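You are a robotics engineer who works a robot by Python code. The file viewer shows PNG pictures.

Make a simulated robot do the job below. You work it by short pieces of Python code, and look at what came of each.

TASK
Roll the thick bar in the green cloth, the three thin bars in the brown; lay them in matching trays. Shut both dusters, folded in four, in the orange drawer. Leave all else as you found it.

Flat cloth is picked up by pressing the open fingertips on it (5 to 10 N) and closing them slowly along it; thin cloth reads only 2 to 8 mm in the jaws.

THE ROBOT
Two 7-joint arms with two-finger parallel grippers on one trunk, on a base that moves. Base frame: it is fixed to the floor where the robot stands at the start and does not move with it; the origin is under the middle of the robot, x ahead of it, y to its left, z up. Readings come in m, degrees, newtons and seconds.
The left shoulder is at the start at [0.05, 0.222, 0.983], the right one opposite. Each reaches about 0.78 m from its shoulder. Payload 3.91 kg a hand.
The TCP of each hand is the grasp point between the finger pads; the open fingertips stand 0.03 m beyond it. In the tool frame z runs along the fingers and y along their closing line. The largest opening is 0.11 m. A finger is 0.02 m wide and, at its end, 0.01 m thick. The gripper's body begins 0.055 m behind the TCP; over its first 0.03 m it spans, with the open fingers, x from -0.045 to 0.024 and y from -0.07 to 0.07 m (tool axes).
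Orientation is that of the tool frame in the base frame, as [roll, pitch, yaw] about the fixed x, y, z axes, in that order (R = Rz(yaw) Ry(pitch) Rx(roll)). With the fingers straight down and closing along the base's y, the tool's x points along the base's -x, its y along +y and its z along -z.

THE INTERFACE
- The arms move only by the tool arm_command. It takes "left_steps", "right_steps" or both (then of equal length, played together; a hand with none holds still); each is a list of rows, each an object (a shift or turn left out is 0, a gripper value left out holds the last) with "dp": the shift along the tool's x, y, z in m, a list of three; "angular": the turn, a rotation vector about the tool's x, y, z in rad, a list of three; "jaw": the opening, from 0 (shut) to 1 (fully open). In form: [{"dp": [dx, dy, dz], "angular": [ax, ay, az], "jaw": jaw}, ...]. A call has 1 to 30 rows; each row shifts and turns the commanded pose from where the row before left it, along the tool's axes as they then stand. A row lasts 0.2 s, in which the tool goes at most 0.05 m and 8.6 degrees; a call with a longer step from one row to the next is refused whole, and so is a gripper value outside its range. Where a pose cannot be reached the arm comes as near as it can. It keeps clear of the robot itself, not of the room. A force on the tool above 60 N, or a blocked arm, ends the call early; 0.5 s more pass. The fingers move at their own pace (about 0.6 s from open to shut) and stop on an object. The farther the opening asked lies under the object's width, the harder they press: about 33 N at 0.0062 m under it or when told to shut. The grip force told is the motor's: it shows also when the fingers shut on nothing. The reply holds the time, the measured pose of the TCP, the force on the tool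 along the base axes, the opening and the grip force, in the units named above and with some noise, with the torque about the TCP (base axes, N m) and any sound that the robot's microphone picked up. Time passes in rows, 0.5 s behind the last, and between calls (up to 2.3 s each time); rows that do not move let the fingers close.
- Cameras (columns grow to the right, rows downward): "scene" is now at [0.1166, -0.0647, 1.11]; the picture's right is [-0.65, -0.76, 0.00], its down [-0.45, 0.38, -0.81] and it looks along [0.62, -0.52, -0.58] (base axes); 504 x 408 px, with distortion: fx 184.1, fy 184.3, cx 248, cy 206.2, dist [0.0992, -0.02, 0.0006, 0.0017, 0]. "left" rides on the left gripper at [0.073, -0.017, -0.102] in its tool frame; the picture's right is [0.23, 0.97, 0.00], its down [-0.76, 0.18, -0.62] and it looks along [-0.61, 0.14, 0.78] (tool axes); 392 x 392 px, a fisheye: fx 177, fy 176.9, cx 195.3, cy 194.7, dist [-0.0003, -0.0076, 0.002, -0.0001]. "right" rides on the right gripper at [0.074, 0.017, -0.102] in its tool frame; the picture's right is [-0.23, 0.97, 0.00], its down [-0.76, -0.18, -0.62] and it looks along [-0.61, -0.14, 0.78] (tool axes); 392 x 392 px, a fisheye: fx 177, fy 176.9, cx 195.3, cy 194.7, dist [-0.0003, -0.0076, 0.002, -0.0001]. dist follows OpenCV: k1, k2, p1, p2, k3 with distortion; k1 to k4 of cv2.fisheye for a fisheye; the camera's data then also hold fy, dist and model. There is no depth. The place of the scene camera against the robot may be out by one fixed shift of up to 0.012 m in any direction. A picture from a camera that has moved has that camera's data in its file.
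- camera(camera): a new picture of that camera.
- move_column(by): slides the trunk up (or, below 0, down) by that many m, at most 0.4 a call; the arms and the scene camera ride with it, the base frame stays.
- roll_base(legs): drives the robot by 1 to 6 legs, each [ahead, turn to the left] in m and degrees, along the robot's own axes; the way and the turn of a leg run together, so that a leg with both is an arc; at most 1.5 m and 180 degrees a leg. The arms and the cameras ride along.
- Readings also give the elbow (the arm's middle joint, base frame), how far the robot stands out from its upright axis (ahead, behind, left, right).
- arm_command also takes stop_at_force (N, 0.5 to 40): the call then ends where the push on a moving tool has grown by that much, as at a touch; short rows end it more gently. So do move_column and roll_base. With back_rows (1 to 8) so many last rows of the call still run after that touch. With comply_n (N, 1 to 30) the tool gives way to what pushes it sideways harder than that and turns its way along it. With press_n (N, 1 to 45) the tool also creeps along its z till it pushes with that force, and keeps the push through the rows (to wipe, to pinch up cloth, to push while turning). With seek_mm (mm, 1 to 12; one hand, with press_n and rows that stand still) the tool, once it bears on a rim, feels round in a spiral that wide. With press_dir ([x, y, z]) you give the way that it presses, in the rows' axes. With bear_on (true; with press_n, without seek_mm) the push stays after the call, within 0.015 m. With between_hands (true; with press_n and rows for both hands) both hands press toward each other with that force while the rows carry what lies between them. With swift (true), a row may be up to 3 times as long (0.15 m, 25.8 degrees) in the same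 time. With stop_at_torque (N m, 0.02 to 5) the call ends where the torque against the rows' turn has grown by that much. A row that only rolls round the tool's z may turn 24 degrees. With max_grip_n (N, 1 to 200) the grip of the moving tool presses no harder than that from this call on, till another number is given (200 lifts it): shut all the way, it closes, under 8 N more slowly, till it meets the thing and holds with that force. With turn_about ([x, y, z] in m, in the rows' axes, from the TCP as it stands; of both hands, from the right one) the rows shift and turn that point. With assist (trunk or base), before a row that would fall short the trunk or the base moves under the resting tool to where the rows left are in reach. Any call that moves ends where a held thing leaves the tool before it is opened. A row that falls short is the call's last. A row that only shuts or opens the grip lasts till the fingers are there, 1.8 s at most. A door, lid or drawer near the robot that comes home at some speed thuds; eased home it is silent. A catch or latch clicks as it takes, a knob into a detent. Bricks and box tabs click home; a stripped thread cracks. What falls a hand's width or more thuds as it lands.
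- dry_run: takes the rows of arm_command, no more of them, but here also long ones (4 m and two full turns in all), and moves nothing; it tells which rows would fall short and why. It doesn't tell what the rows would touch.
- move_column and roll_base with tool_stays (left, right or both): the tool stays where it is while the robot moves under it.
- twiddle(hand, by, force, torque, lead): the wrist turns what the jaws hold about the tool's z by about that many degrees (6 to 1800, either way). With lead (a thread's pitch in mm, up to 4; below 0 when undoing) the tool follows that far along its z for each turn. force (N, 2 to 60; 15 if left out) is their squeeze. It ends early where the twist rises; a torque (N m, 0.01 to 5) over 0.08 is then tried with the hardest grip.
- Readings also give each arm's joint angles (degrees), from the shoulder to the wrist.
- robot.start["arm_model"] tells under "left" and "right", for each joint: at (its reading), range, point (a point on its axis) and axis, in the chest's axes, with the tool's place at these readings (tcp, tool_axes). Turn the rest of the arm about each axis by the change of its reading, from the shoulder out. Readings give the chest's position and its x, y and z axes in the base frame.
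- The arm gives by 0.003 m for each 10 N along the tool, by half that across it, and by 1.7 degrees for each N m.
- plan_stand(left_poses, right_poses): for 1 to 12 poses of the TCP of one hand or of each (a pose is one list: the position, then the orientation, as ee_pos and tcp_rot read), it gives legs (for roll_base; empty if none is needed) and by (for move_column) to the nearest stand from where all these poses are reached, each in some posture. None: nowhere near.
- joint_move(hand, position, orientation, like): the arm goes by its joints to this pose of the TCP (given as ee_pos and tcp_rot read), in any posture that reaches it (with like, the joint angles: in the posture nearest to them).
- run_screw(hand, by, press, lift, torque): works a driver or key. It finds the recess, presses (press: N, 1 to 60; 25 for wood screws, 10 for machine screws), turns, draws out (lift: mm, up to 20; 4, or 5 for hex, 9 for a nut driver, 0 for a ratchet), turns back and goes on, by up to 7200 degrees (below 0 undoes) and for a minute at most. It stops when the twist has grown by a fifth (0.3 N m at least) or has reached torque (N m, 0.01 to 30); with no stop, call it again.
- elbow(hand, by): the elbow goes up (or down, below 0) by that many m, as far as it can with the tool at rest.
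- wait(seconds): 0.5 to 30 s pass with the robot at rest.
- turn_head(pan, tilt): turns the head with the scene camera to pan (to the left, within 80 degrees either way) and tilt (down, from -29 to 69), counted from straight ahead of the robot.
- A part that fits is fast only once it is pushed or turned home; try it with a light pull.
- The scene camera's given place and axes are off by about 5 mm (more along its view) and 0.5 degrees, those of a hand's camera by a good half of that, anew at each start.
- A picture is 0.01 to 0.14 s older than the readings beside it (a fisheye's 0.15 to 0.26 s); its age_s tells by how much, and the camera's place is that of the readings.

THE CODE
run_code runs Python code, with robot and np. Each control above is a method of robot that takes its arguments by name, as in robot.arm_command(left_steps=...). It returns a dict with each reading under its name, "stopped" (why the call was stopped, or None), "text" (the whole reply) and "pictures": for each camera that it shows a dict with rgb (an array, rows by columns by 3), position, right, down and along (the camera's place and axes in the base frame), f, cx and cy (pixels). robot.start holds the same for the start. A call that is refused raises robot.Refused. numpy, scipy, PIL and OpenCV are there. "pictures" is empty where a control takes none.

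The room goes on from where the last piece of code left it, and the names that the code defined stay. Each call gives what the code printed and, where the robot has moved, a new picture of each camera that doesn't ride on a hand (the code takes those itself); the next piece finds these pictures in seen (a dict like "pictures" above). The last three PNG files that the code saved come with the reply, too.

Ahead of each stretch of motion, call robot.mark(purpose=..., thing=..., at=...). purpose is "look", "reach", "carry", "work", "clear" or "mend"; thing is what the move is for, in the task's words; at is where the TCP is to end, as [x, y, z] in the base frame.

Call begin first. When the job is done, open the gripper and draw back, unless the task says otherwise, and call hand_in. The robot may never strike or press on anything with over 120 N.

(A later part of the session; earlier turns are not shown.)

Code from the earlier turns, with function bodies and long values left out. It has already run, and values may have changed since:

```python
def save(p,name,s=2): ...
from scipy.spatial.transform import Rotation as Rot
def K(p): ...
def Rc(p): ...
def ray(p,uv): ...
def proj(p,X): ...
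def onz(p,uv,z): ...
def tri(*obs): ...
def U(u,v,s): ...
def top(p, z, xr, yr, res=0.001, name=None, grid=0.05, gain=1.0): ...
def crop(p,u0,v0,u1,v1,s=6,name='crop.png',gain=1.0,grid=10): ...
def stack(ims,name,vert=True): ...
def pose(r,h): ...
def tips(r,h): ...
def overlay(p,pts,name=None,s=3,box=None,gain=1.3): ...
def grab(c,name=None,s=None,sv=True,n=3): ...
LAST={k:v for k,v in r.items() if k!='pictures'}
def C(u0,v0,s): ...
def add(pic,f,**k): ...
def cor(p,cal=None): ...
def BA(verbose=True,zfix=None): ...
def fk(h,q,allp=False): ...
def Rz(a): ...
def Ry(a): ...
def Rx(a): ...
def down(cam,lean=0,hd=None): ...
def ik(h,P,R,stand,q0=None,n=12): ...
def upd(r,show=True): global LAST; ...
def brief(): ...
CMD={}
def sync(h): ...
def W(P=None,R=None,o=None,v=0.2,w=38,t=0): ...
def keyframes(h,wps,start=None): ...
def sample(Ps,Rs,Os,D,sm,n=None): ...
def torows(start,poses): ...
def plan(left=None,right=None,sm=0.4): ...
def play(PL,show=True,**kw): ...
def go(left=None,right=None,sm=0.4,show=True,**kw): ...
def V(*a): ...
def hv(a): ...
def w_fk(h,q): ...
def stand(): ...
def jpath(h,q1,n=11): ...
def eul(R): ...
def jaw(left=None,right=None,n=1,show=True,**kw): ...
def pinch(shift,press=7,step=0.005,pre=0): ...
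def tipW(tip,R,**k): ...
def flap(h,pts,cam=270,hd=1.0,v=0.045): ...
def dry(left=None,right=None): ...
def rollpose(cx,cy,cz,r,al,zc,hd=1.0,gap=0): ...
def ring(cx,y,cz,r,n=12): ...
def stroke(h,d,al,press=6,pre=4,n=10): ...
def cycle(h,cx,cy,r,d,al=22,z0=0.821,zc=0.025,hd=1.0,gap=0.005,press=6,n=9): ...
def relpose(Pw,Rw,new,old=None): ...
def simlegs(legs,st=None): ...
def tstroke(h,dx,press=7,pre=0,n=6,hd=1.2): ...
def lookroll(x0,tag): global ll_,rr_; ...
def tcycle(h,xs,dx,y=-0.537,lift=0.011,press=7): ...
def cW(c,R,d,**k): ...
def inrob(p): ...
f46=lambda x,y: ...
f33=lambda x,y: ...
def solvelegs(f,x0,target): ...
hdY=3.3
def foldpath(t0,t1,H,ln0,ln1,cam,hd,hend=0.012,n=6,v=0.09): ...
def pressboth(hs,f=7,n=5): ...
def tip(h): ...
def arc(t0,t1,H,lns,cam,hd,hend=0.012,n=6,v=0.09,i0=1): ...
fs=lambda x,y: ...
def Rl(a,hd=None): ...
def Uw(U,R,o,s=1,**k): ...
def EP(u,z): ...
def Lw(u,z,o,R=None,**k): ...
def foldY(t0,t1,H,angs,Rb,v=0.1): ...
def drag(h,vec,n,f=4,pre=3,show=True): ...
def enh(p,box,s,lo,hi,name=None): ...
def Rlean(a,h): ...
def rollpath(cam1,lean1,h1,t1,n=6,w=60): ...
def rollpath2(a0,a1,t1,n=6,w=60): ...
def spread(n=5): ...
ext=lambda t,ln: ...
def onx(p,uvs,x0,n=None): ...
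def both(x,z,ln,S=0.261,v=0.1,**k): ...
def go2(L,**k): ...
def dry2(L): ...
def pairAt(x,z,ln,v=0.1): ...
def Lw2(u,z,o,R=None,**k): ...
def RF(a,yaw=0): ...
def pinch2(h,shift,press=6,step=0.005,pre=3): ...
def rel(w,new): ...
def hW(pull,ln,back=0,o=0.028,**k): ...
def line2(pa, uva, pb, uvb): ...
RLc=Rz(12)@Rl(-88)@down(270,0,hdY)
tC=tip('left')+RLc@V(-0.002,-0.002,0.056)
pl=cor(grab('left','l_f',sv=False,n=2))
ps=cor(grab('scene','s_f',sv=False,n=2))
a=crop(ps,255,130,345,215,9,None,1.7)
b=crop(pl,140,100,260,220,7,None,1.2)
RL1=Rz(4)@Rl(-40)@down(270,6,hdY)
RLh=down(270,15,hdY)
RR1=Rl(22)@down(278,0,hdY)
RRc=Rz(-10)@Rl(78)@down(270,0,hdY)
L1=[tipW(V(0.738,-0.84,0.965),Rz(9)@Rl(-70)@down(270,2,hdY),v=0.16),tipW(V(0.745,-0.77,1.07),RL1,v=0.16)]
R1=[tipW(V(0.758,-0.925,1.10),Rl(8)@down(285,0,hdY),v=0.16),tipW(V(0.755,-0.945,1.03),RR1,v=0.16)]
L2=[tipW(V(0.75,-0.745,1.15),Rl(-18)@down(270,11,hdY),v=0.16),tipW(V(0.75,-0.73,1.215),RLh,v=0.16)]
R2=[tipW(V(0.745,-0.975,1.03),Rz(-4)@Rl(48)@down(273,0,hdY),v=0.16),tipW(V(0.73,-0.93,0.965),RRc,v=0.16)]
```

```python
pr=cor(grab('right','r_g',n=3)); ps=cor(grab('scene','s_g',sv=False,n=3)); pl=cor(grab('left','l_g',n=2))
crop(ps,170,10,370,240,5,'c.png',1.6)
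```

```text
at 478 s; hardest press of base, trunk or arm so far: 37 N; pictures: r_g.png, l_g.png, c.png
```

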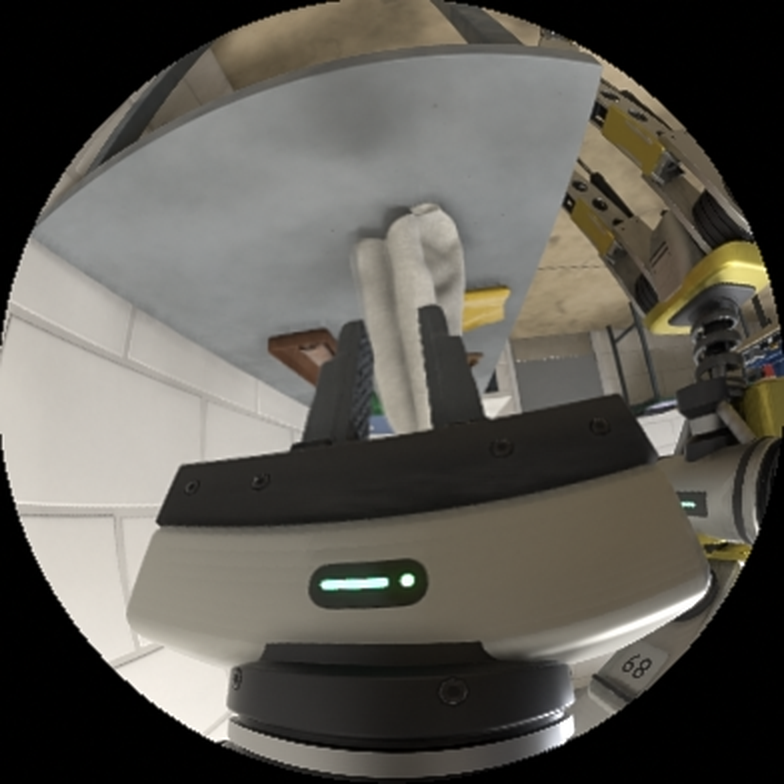

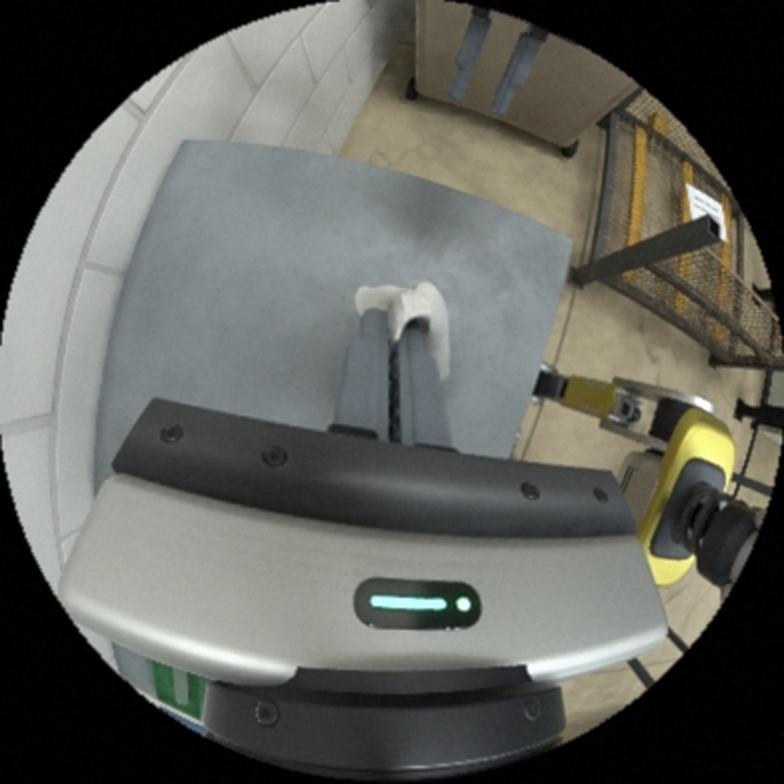

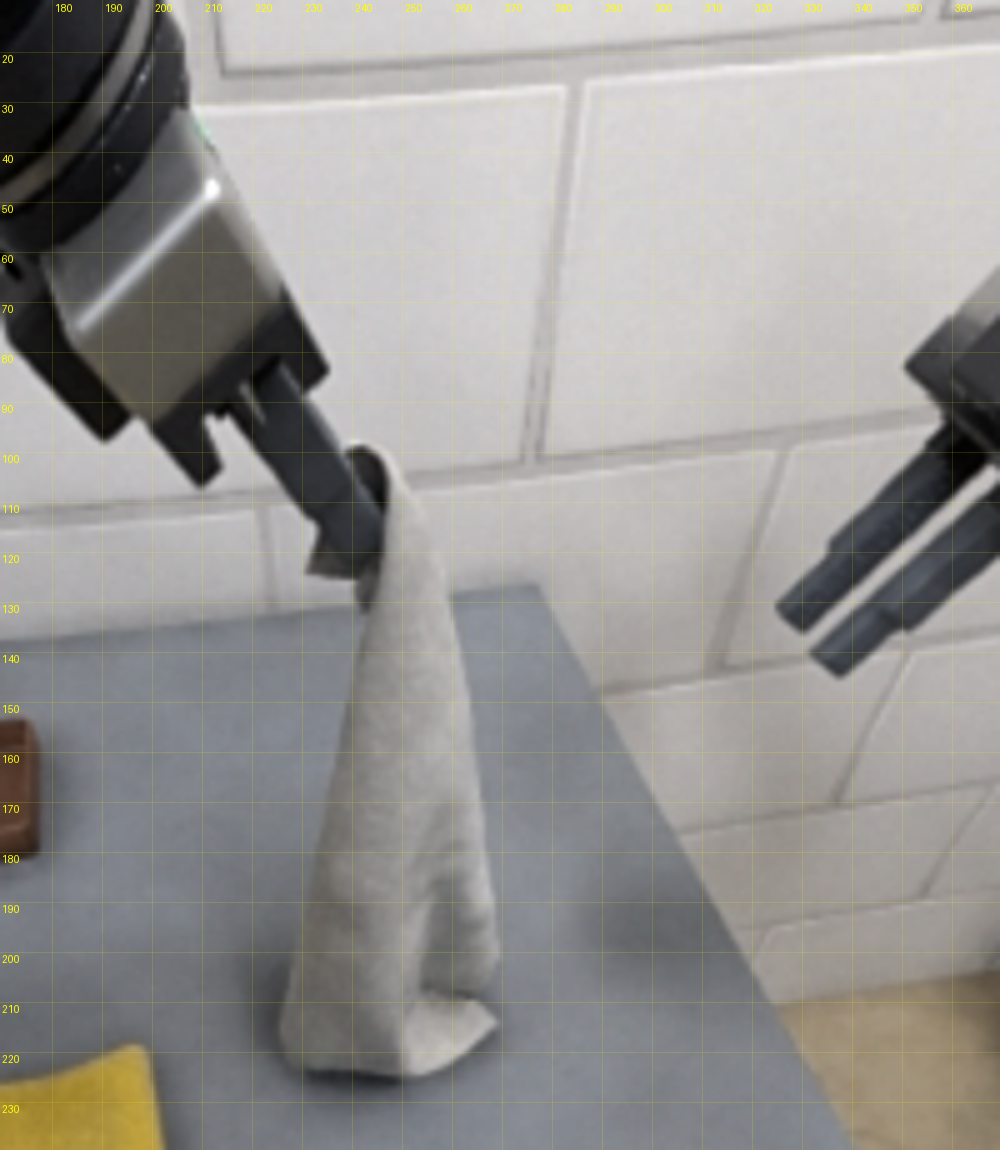

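```python
q0=np.array(LAST['left_joint angles'],float); st=stand(); print(st)
def fkw(h,q,st=None):
    st=st or stand(); p,r_,J=fk(h,q,True); o=V(st[0],st[1],st[3])
    return Rz(st[2])@p+o,Rz(st[2])@r_,[Rz(st[2])@j+o for j in J]
for tp,R in ((V(0.75,-0.73,1.215),down(270,15,hdY)),(V(0.75,-0.73,1.215),Rl(-10)@down(270,15,hdY))):
  sol=ik('left',tp-R[:,2]*0.03,R,st,[140,-2,-120,70,-60,90,-22],n=4)
  for q1,e in sol:
    print(q1.astype(int).tolist(),e)
  q1=sol[0][0]
  for s in np.linspace(0,1,7):
    p,r_,J=fkw('left',q0+(q1-q0)*s); print('  ',round(s,2),np.round(p+r_[:,2]*0.03,3),np.round(r_[:,2],2),np.round(r_[:,0],2),np.round(J[3],2),np.round(J[5],2))
```

```text
(0.2906, -0.7079, 3.3, 1.1824)
[131, 1, -99, 69, -63, 92, -24] [ 0.56 -0.48  1.37]
   0.0 [ 0.746 -0.76   1.098] [ 0.19 -0.51 -0.84] [ 0.09 -0.84  0.53] [ 0.5  -0.5   1.43] [ 0.7  -0.65  1.28]
   0.17 [ 0.803 -0.831  1.175] [ 0.46 -0.69 -0.56] [-0.15 -0.68  0.72] [ 0.51 -0.5   1.42] [ 0.7  -0.68  1.3 ]
   0.33 [ 0.853 -0.843  1.244] [ 0.7  -0.63 -0.34] [-0.23 -0.65  0.73] [ 0.52 -0.5   1.41] [ 0.7  -0.7   1.32]
   0.5 [ 0.883 -0.814  1.274] [ 0.86 -0.41 -0.31] [-0.11 -0.74  0.66] [ 0.53 -0.49  1.4 ] [ 0.69 -0.72  1.34]
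   0.67 [ 0.879 -0.774  1.262] [ 0.85 -0.18 -0.49] [ 0.12 -0.85  0.51] [ 0.54 -0.49  1.39] [ 0.69 -0.74  1.37]
   0.83 [ 0.832 -0.745  1.23 ] [ 0.64 -0.03 -0.77] [ 0.24 -0.94  0.24] [ 0.55 -0.49  1.38] [ 0.69 -0.74  1.4 ]
   1.0 [ 0.749 -0.73   1.215] [ 0.26  0.02 -0.97] [ 0.05 -1.   -0.  ] [ 0.56 -0.48  1.38] [ 0.69 -0.73  1.43]
[131, 8, -100, 76, -60, 82, -22] [ 0.55 -0.45  1.38]
   0.0 [ 0.746 -0.76   1.098] [ 0.19 -0.51 -0.84] [ 0.09 -0.84  0.53] [ 0.5  -0.5   1.43] [ 0.7  -0.65  1.28]
   0.17 [ 0.795 -0.826  1.17 ] [ 0.43 -0.7  -0.57] [-0.12 -0.67  0.73] [ 0.51 -0.49  1.42] [ 0.7  -0.67  1.3 ]
   0.33 [ 0.842 -0.836  1.234] [ 0.66 -0.66 -0.37] [-0.2  -0.62  0.76] [ 0.52 -0.48  1.41] [ 0.7  -0.69  1.32]
   0.5 [ 0.873 -0.809  1.263] [ 0.81 -0.48 -0.34] [-0.1  -0.69  0.72] [ 0.53 -0.48  1.4 ] [ 0.7  -0.7   1.34]
   0.67 [ 0.872 -0.771  1.252] [ 0.81 -0.28 -0.51] [ 0.09 -0.8   0.59] [ 0.54 -0.47  1.39] [ 0.69 -0.71  1.36]
   0.83 [ 0.83  -0.744  1.225] [ 0.62 -0.17 -0.76] [ 0.2  -0.91  0.37] [ 0.55 -0.46  1.38] [ 0.69 -0.71  1.39]
   1.0 [ 0.753 -0.729  1.212] [ 0.27 -0.15 -0.95] [ 0.05 -0.98  0.17] [ 0.55 -0.45  1.37] [ 0.69 -0.7   1.42]
at 478 s; hardest press of base, trunk or arm so far: 37 N; pictures: none, as the robot has not moved
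```

```python
tp=V(0.75,-0.73,1.215); R=down(270,15,hdY); P=tp-R[:,2]*0.03
robot.mark(purpose='mend',thing='white duster',at=P.tolist())
upd(robot.joint_move(hand='left',position=P.tolist(),orientation=Rot.from_matrix(R).as_euler('xyz',degrees=True).tolist(),like=[131,1,-99,69,-63,92,-24]))
sync('left'); CMD['left'][2]=0; sync('right'); CMD['right'][2]=LAST['right_opening']
```

```text
Traceback (most recent call last):
  File "code210", line 4, in <module>
    upd(robot.joint_move(hand='left',position=P.tolist(),orientation=Rot.from_matrix(R).as_euler('xyz',degrees=True).tolist(),like=[131,1,-99,69,-63,92,-24]))
        ~~~~~~~~~~~~~~~~^^^^^^^^^^^^^^^^^^^^^^^^^^^^^^^^^^^^^^^^^^^^^^^^^^^^^^^^^^^^^^^^^^^^^^^^^^^^^^^^^^^^^^^^^^^^^^^^^^^^^^^^^^^^^^^^^^^^^^^^^^^^^^^^^^^^^
Refused: it found no way there; nothing moved
at 478 s; hardest press of base, trunk or arm so far: 37 N; pictures: scene
```

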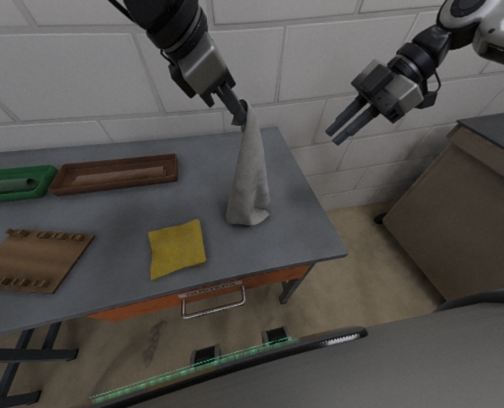

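```python
grab('scene',n=3)
pr=cor(grab('right','r_h',n=3,sv=False)); ps=cor(grab('scene','s_h',sv=False,n=3)); pl=cor(grab('left','l_h',n=2,sv=False))
crop(ps,185,0,305,230,5,'c.png',1.6)
a=crop(pr,140,80,260,225,7,None,1.2); b=crop(pl,140,100,260,245,7,None,1.1)
stack([a,b],'d.png',False)
```

```text
at 478 s; hardest press of base, trunk or arm so far: 37 N; pictures: c.png, d.png
```

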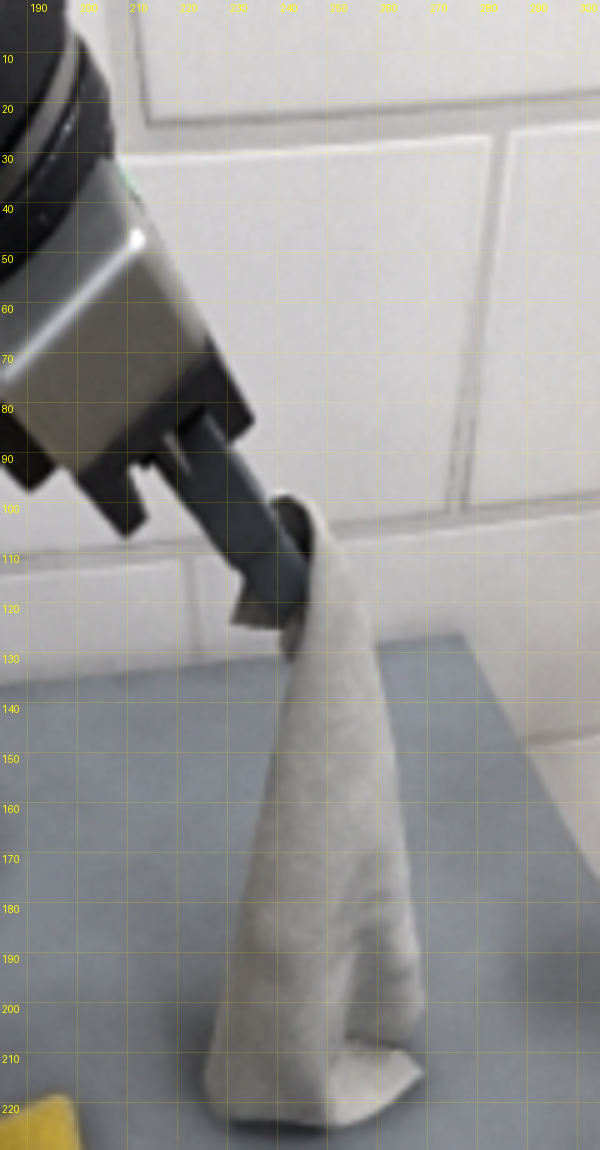

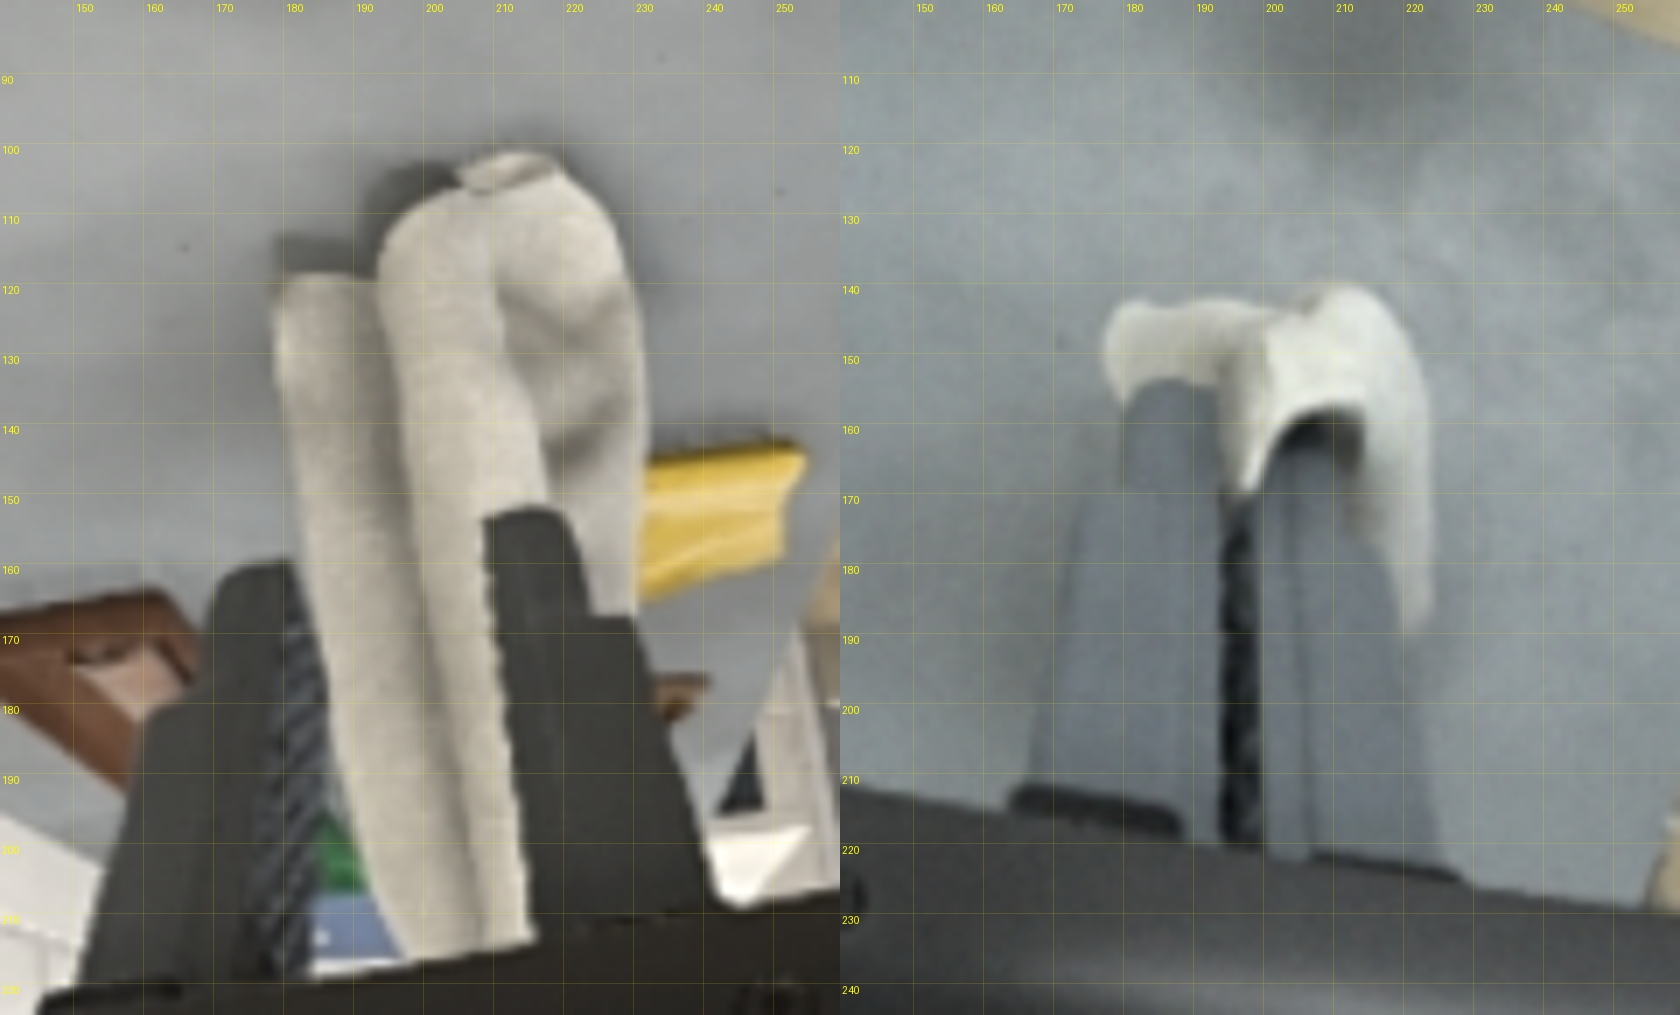

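```python
sync('left'); CMD['left'][2]=0; sync('right'); CMD['right'][2]=LAST['right_opening']
def jpath(h,qs,ns):
    q=np.array(LAST[h+'_joint angles'],float); out=[]
    p0,r0,_=fkw(h,q); dP=CMD[h][0]-p0; dR=CMD[h][1]@r0.T
    for q1,n in zip(qs,ns):
        q1=np.array(q1,float)
        for s in np.linspace(0,1,n+1)[1:]:
            p,r_,J=fkw(h,q+(q1-q)*s); out.append((p+dP,dR@r_,CMD[h][2]))
        q=q1
    return out
def dryp(h,ps_):
    rows=[{k:v for k,v in r.items() if k!='jaw'} for r in torows(CMD[h],ps_)]
    print(len(rows),max(np.linalg.norm(r['dp']) for r in rows),max(np.degrees(np.linalg.norm(r['angular'])) for r in rows))
    print(robot.dry_run(**{h+'_steps':rows})['text'])
dryp('left',jpath('left',[[131,1,-99,69,-63,92,-24]],[18]))
for tp,R in ((V(0.75,-0.73,1.215),down(270,15,hdY)),(V(0.78,-0.68,1.2),down(270,25,hdY)),(V(0.78,-0.68,1.2),down(360,25,hdY))):
    dry(left=[tipW(tp,R)])
print(LAST['left_joint angles'])
```

```text
18 0.038625793864251544 10.910905566624718
every row is in reach
left hand would fall short: row 1 (row 1: joint 3, 5 at its end (1 is at the shoulder); short by 0.12 m and 33.0 degrees; another posture of the arm reaches the last pose; with assist the robot looks for a place from which the rows are in reach)
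left hand would fall short: row 1 (row 1: joint 3, 5 at its end (1 is at the shoulder); short by 0.125 m and 36.0 degrees; another posture of the arm reaches the last pose; with assist the robot looks for a place from which the rows are in reach)
left hand would fall short: row 1 (row 1: joint 3, 5 at its end (1 is at the shoulder); short by 0.122 m and 82.0 degrees; another posture of the arm reaches the last pose; with assist the robot looks for a place from which the rows are in reach)
[148.1, -3.2, -146.7, 95.8, -164.0, -32.3, 110.4]
at 478 s; hardest press of base, trunk or arm so far: 37 N; pictures: scene
```

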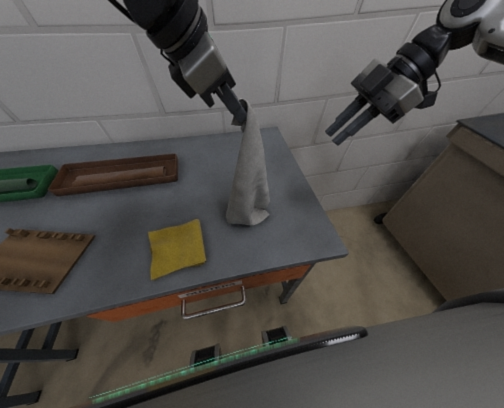

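```python
def jpath2(h,q1,n):
    q=np.array(LAST[h+'_joint angles'],float); out=[]; q1=np.array(q1,float)
    p0,r0,_=fkw(h,q); dP=CMD[h][0]-p0; dR=CMD[h][1]@r0.T
    u=np.linspace(0,1,n+1)[1:]; ss=0.75*u+0.25*(1-np.cos(np.pi*u))/2
    for s in ss:
        p,r_,J=fkw(h,q+(q1-q)*s); out.append((p+dP*(1-s),Rot.from_rotvec(Rot.from_matrix(dR).as_rotvec()*(1-s)).as_matrix()@r_,CMD[h][2]))
    return out
JP=jpath2('left',[131,1,-99,69,-63,92,-24],25)
dryp('left',JP)
rows=torows(CMD['left'],JP)
if max(np.degrees(np.linalg.norm(r['angular'])) for r in rows)<8.55:
    robot.mark(purpose='mend',thing='white duster',at=JP[-1][0].tolist())
    play({'left':JP})
```

```text
25 0.02256471894621173 6.382064595377377
every row is in reach
t 483.8 stopped: None base [0.2926, -0.7074, 3.3] chest 1.1833
  left [0.7396, -0.7308, 1.244] [-164.6, 0.4, -86.9] F [1.6, 1.4, -1.1] open 0.0019 grip 32.5 q [138, 0, -109, 70, -54, 86, -27] elb [0.535, -0.493, 1.399]
  right [0.7496, -0.9797, 1.0537] [-175.8, 36.7, -82.4] F [2.1, -0.2, 1.4] open 0.0223 grip 0.0 q [89, 71, -84, 93, 124, -80, -73] elb [0.482, -1.196, 1.183]
  >> left joints allow a turn about the tool's z of: [150.0, -220.0]
  >> hardest press of base, trunk or arm so far: 37 N
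  >> stops so far: 2, the hardest at 67 N
at 484 s; hardest press of base, trunk or arm so far: 37 N; pictures: scene
```

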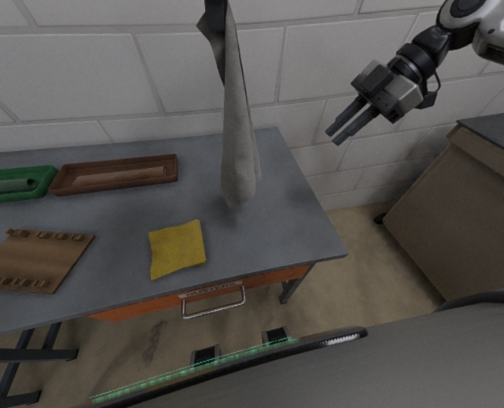

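```python
grab('scene',n=3)
pr=cor(grab('right','r_h',n=3,sv=False)); ps=cor(grab('scene','s_h',sv=False,n=3)); pl=cor(grab('left','l_h',n=2,sv=False))
crop(ps,185,0,285,225,6,'c.png',1.7)
a=crop(pr,140,80,260,225,7,None,1.2); b=crop(pl,140,100,260,245,7,None,1.1)
stack([a,b],'d.png',False)
```

```text
at 489 s; hardest press of base, trunk or arm so far: 37 N; pictures: c.png, d.png
```

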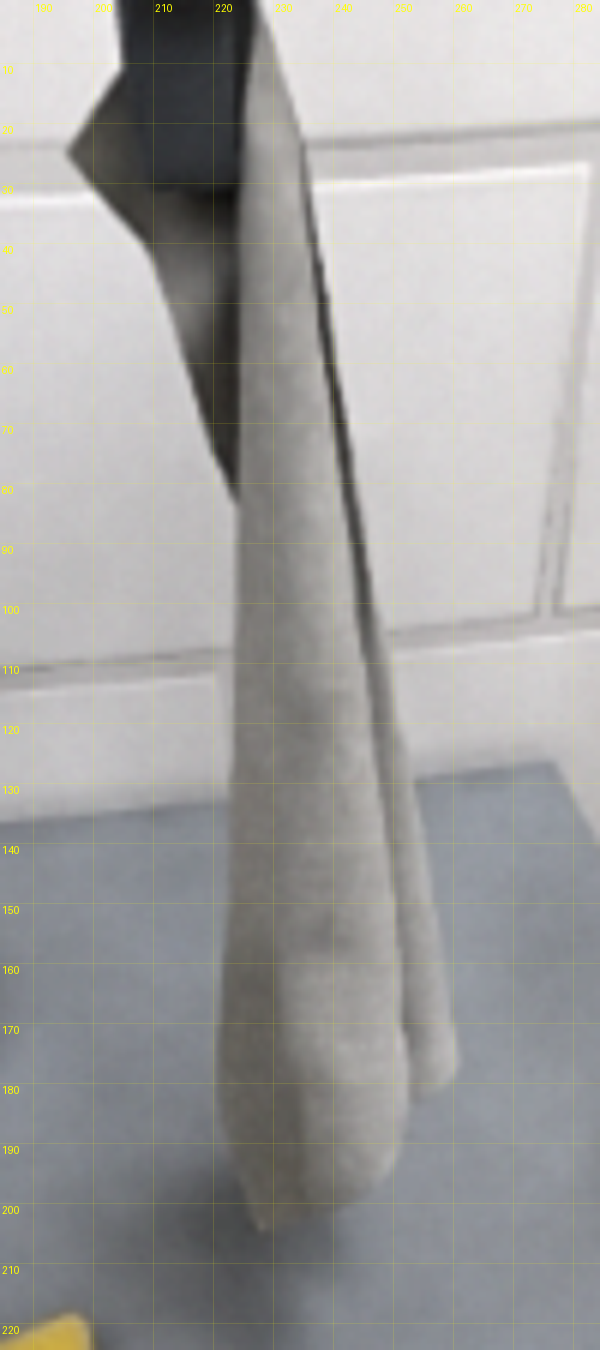

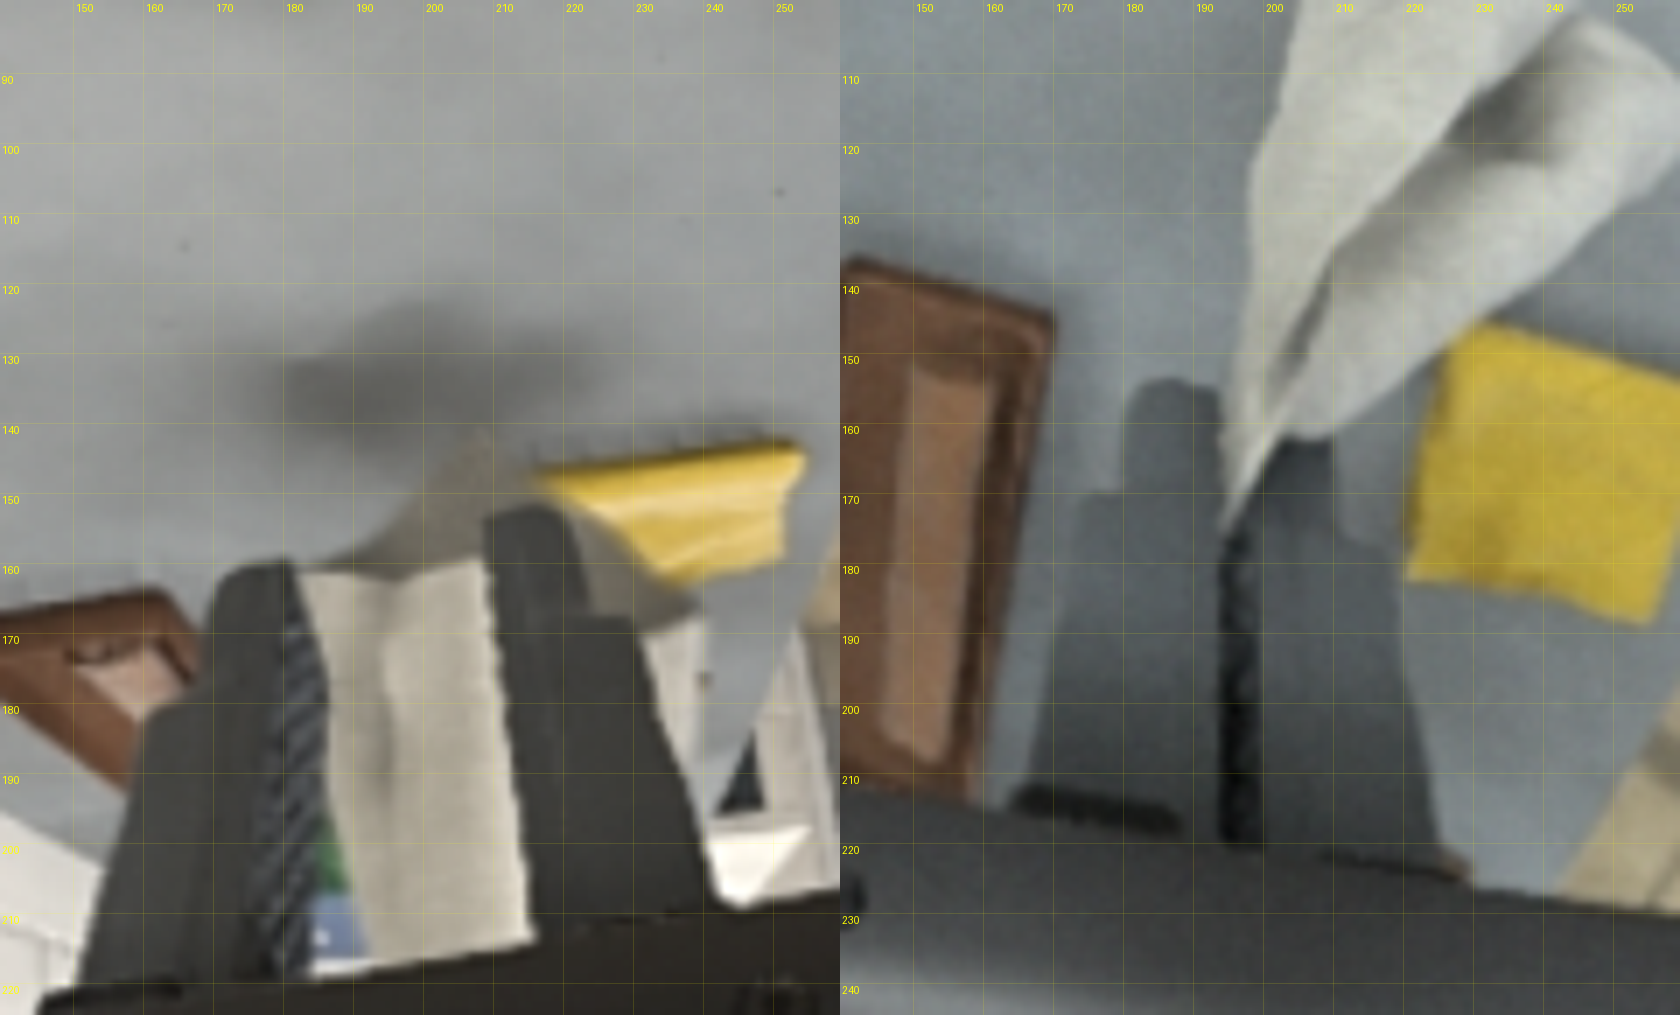

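```python
ps=cor(grab('scene','s_h',sv=False,n=12)); pl=cor(grab('left','l_h',n=4,sv=False)); pr=cor(grab('right','r_h',n=4,sv=False))
print(proj(ps,[V(0.72,-0.73,z) for z in (0.945,0.9,0.85)]))
a=enh(ps,(200,90,280,215),9,55,150); b=enh(pl,(180,60,290,185),9,110,230)
stack([a,b],'c.png',False); save(pr,'d.png',2)
```

```text
[[232.2255 186.2676]
 [233.4095 198.0383]
 [234.5268 209.2264]]
at 489 s; hardest press of base, trunk or arm so far: 37 N; pictures: c.png, d.png
```

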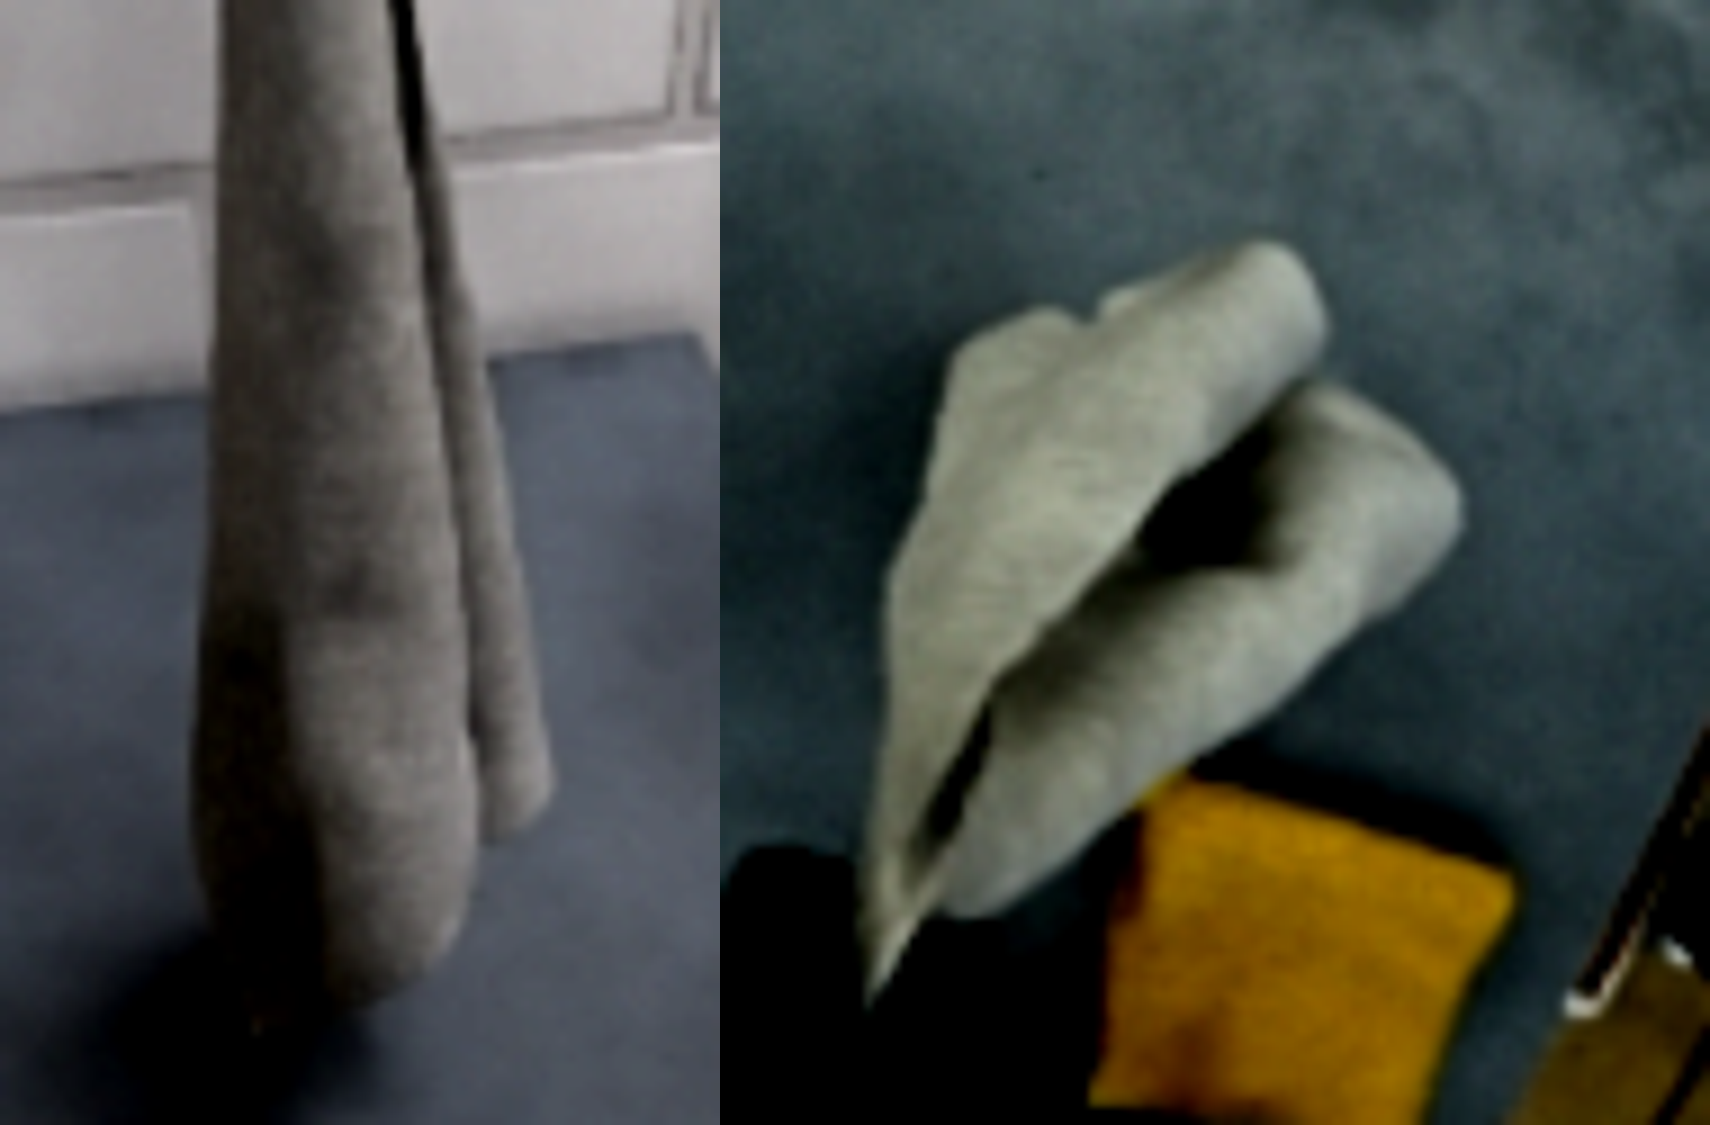

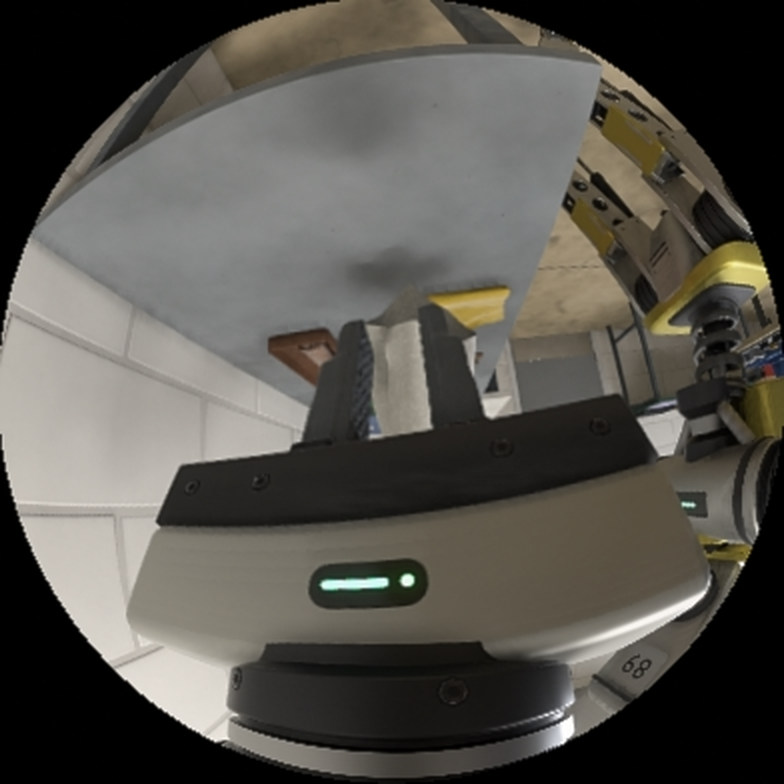

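```python
w=tipW(V(0.725,-0.89,0.965),RRc,o=0.04,v=0.15)
robot.mark(purpose='reach',thing='white duster',at=w['P'].tolist())
go(right=[w])
pr=cor(grab('right','r_i',n=3,sv=False))
I=crop(pr,100,20,300,230,5,None,1.3,0).rotate(180); I.save('c.png')
```

```text
t 491.1 stopped: None base [0.2926, -0.7074, 3.3] chest 1.1833
  left [0.7399, -0.7309, 1.2438] [-164.5, 0.4, -86.8] F [2.0, 1.0, -2.2] open 0.0019 grip 32.9 q [138, 0, -109, 70, -54, 86, -27] elb [0.535, -0.493, 1.399]
  right [0.7209, -0.9193, 0.9717] [179.3, 78.0, -97.2] F [2.7, -3.1, 1.5] open 0.0403 grip 0.0 q [46, 73, -68, 95, 164, -56, -106] elb [0.448, -1.201, 1.114]
  >> right joints allow a turn about the tool's z of: [270.0, -70.0]
  >> hardest press of base, trunk or arm so far: 37 N
  >> stops so far: 2, the hardest at 67 N
at 491 s; hardest press of base, trunk or arm so far: 37 N; pictures: scene, c.png
```

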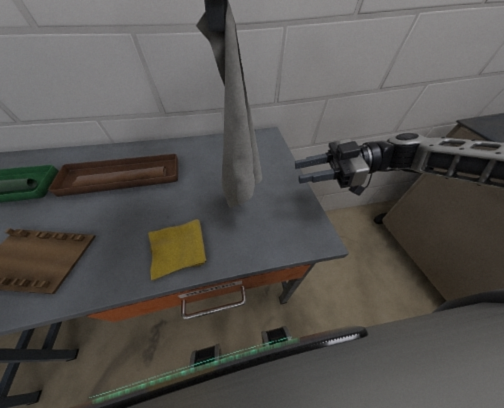

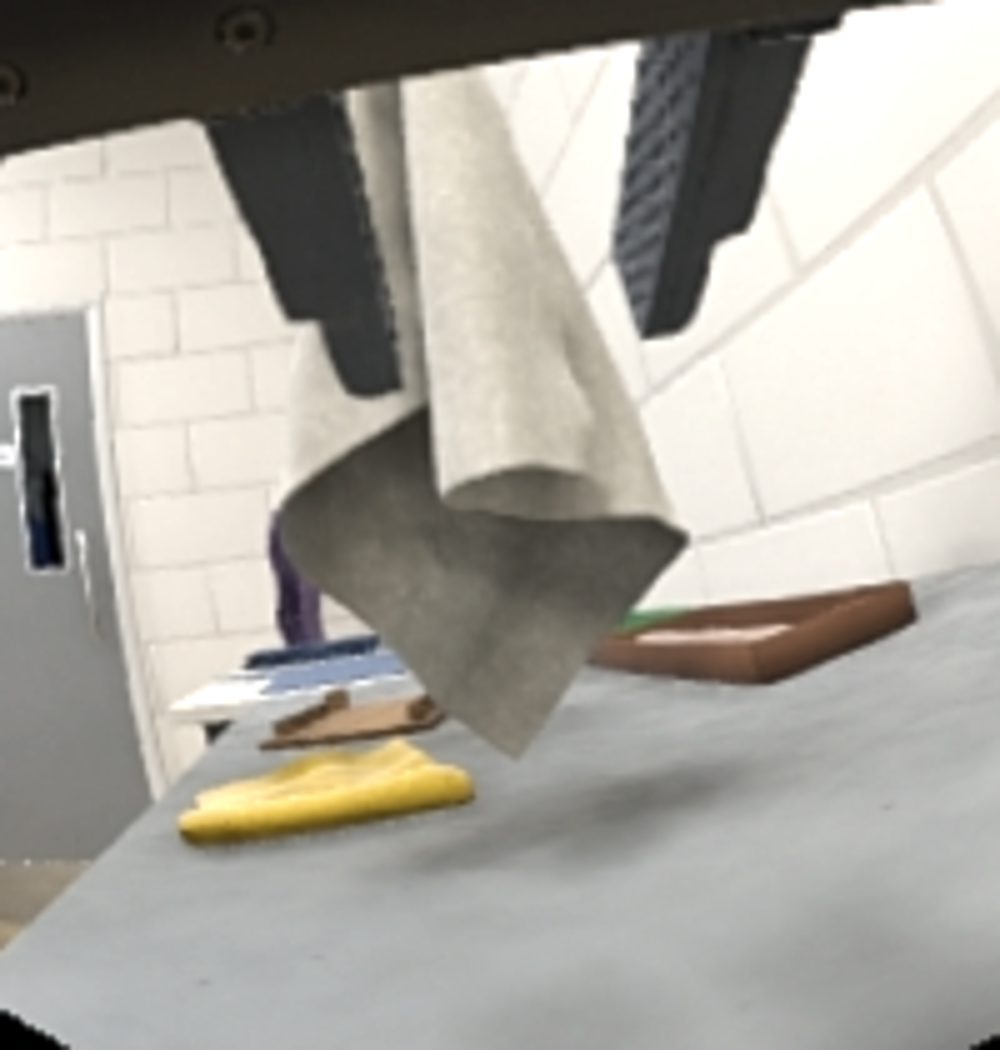

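```python
pr=cor(grab('right','r_i',n=10,sv=False)); pl=cor(grab('left','l_i',n=8,sv=False)); ps=cor(grab('scene','s_i',n=8,sv=False))
a=enh(pr,(155,105,235,220),10,80,215).rotate(180); b=enh(pl,(180,80,270,190),10,130,225)
stack([a,b],'c.png',False)
enh(ps,(185,0,265,110),10,15,160,'d.png')
```

```text
at 491 s; hardest press of base, trunk or arm so far: 37 N; pictures: c.png, d.png
```

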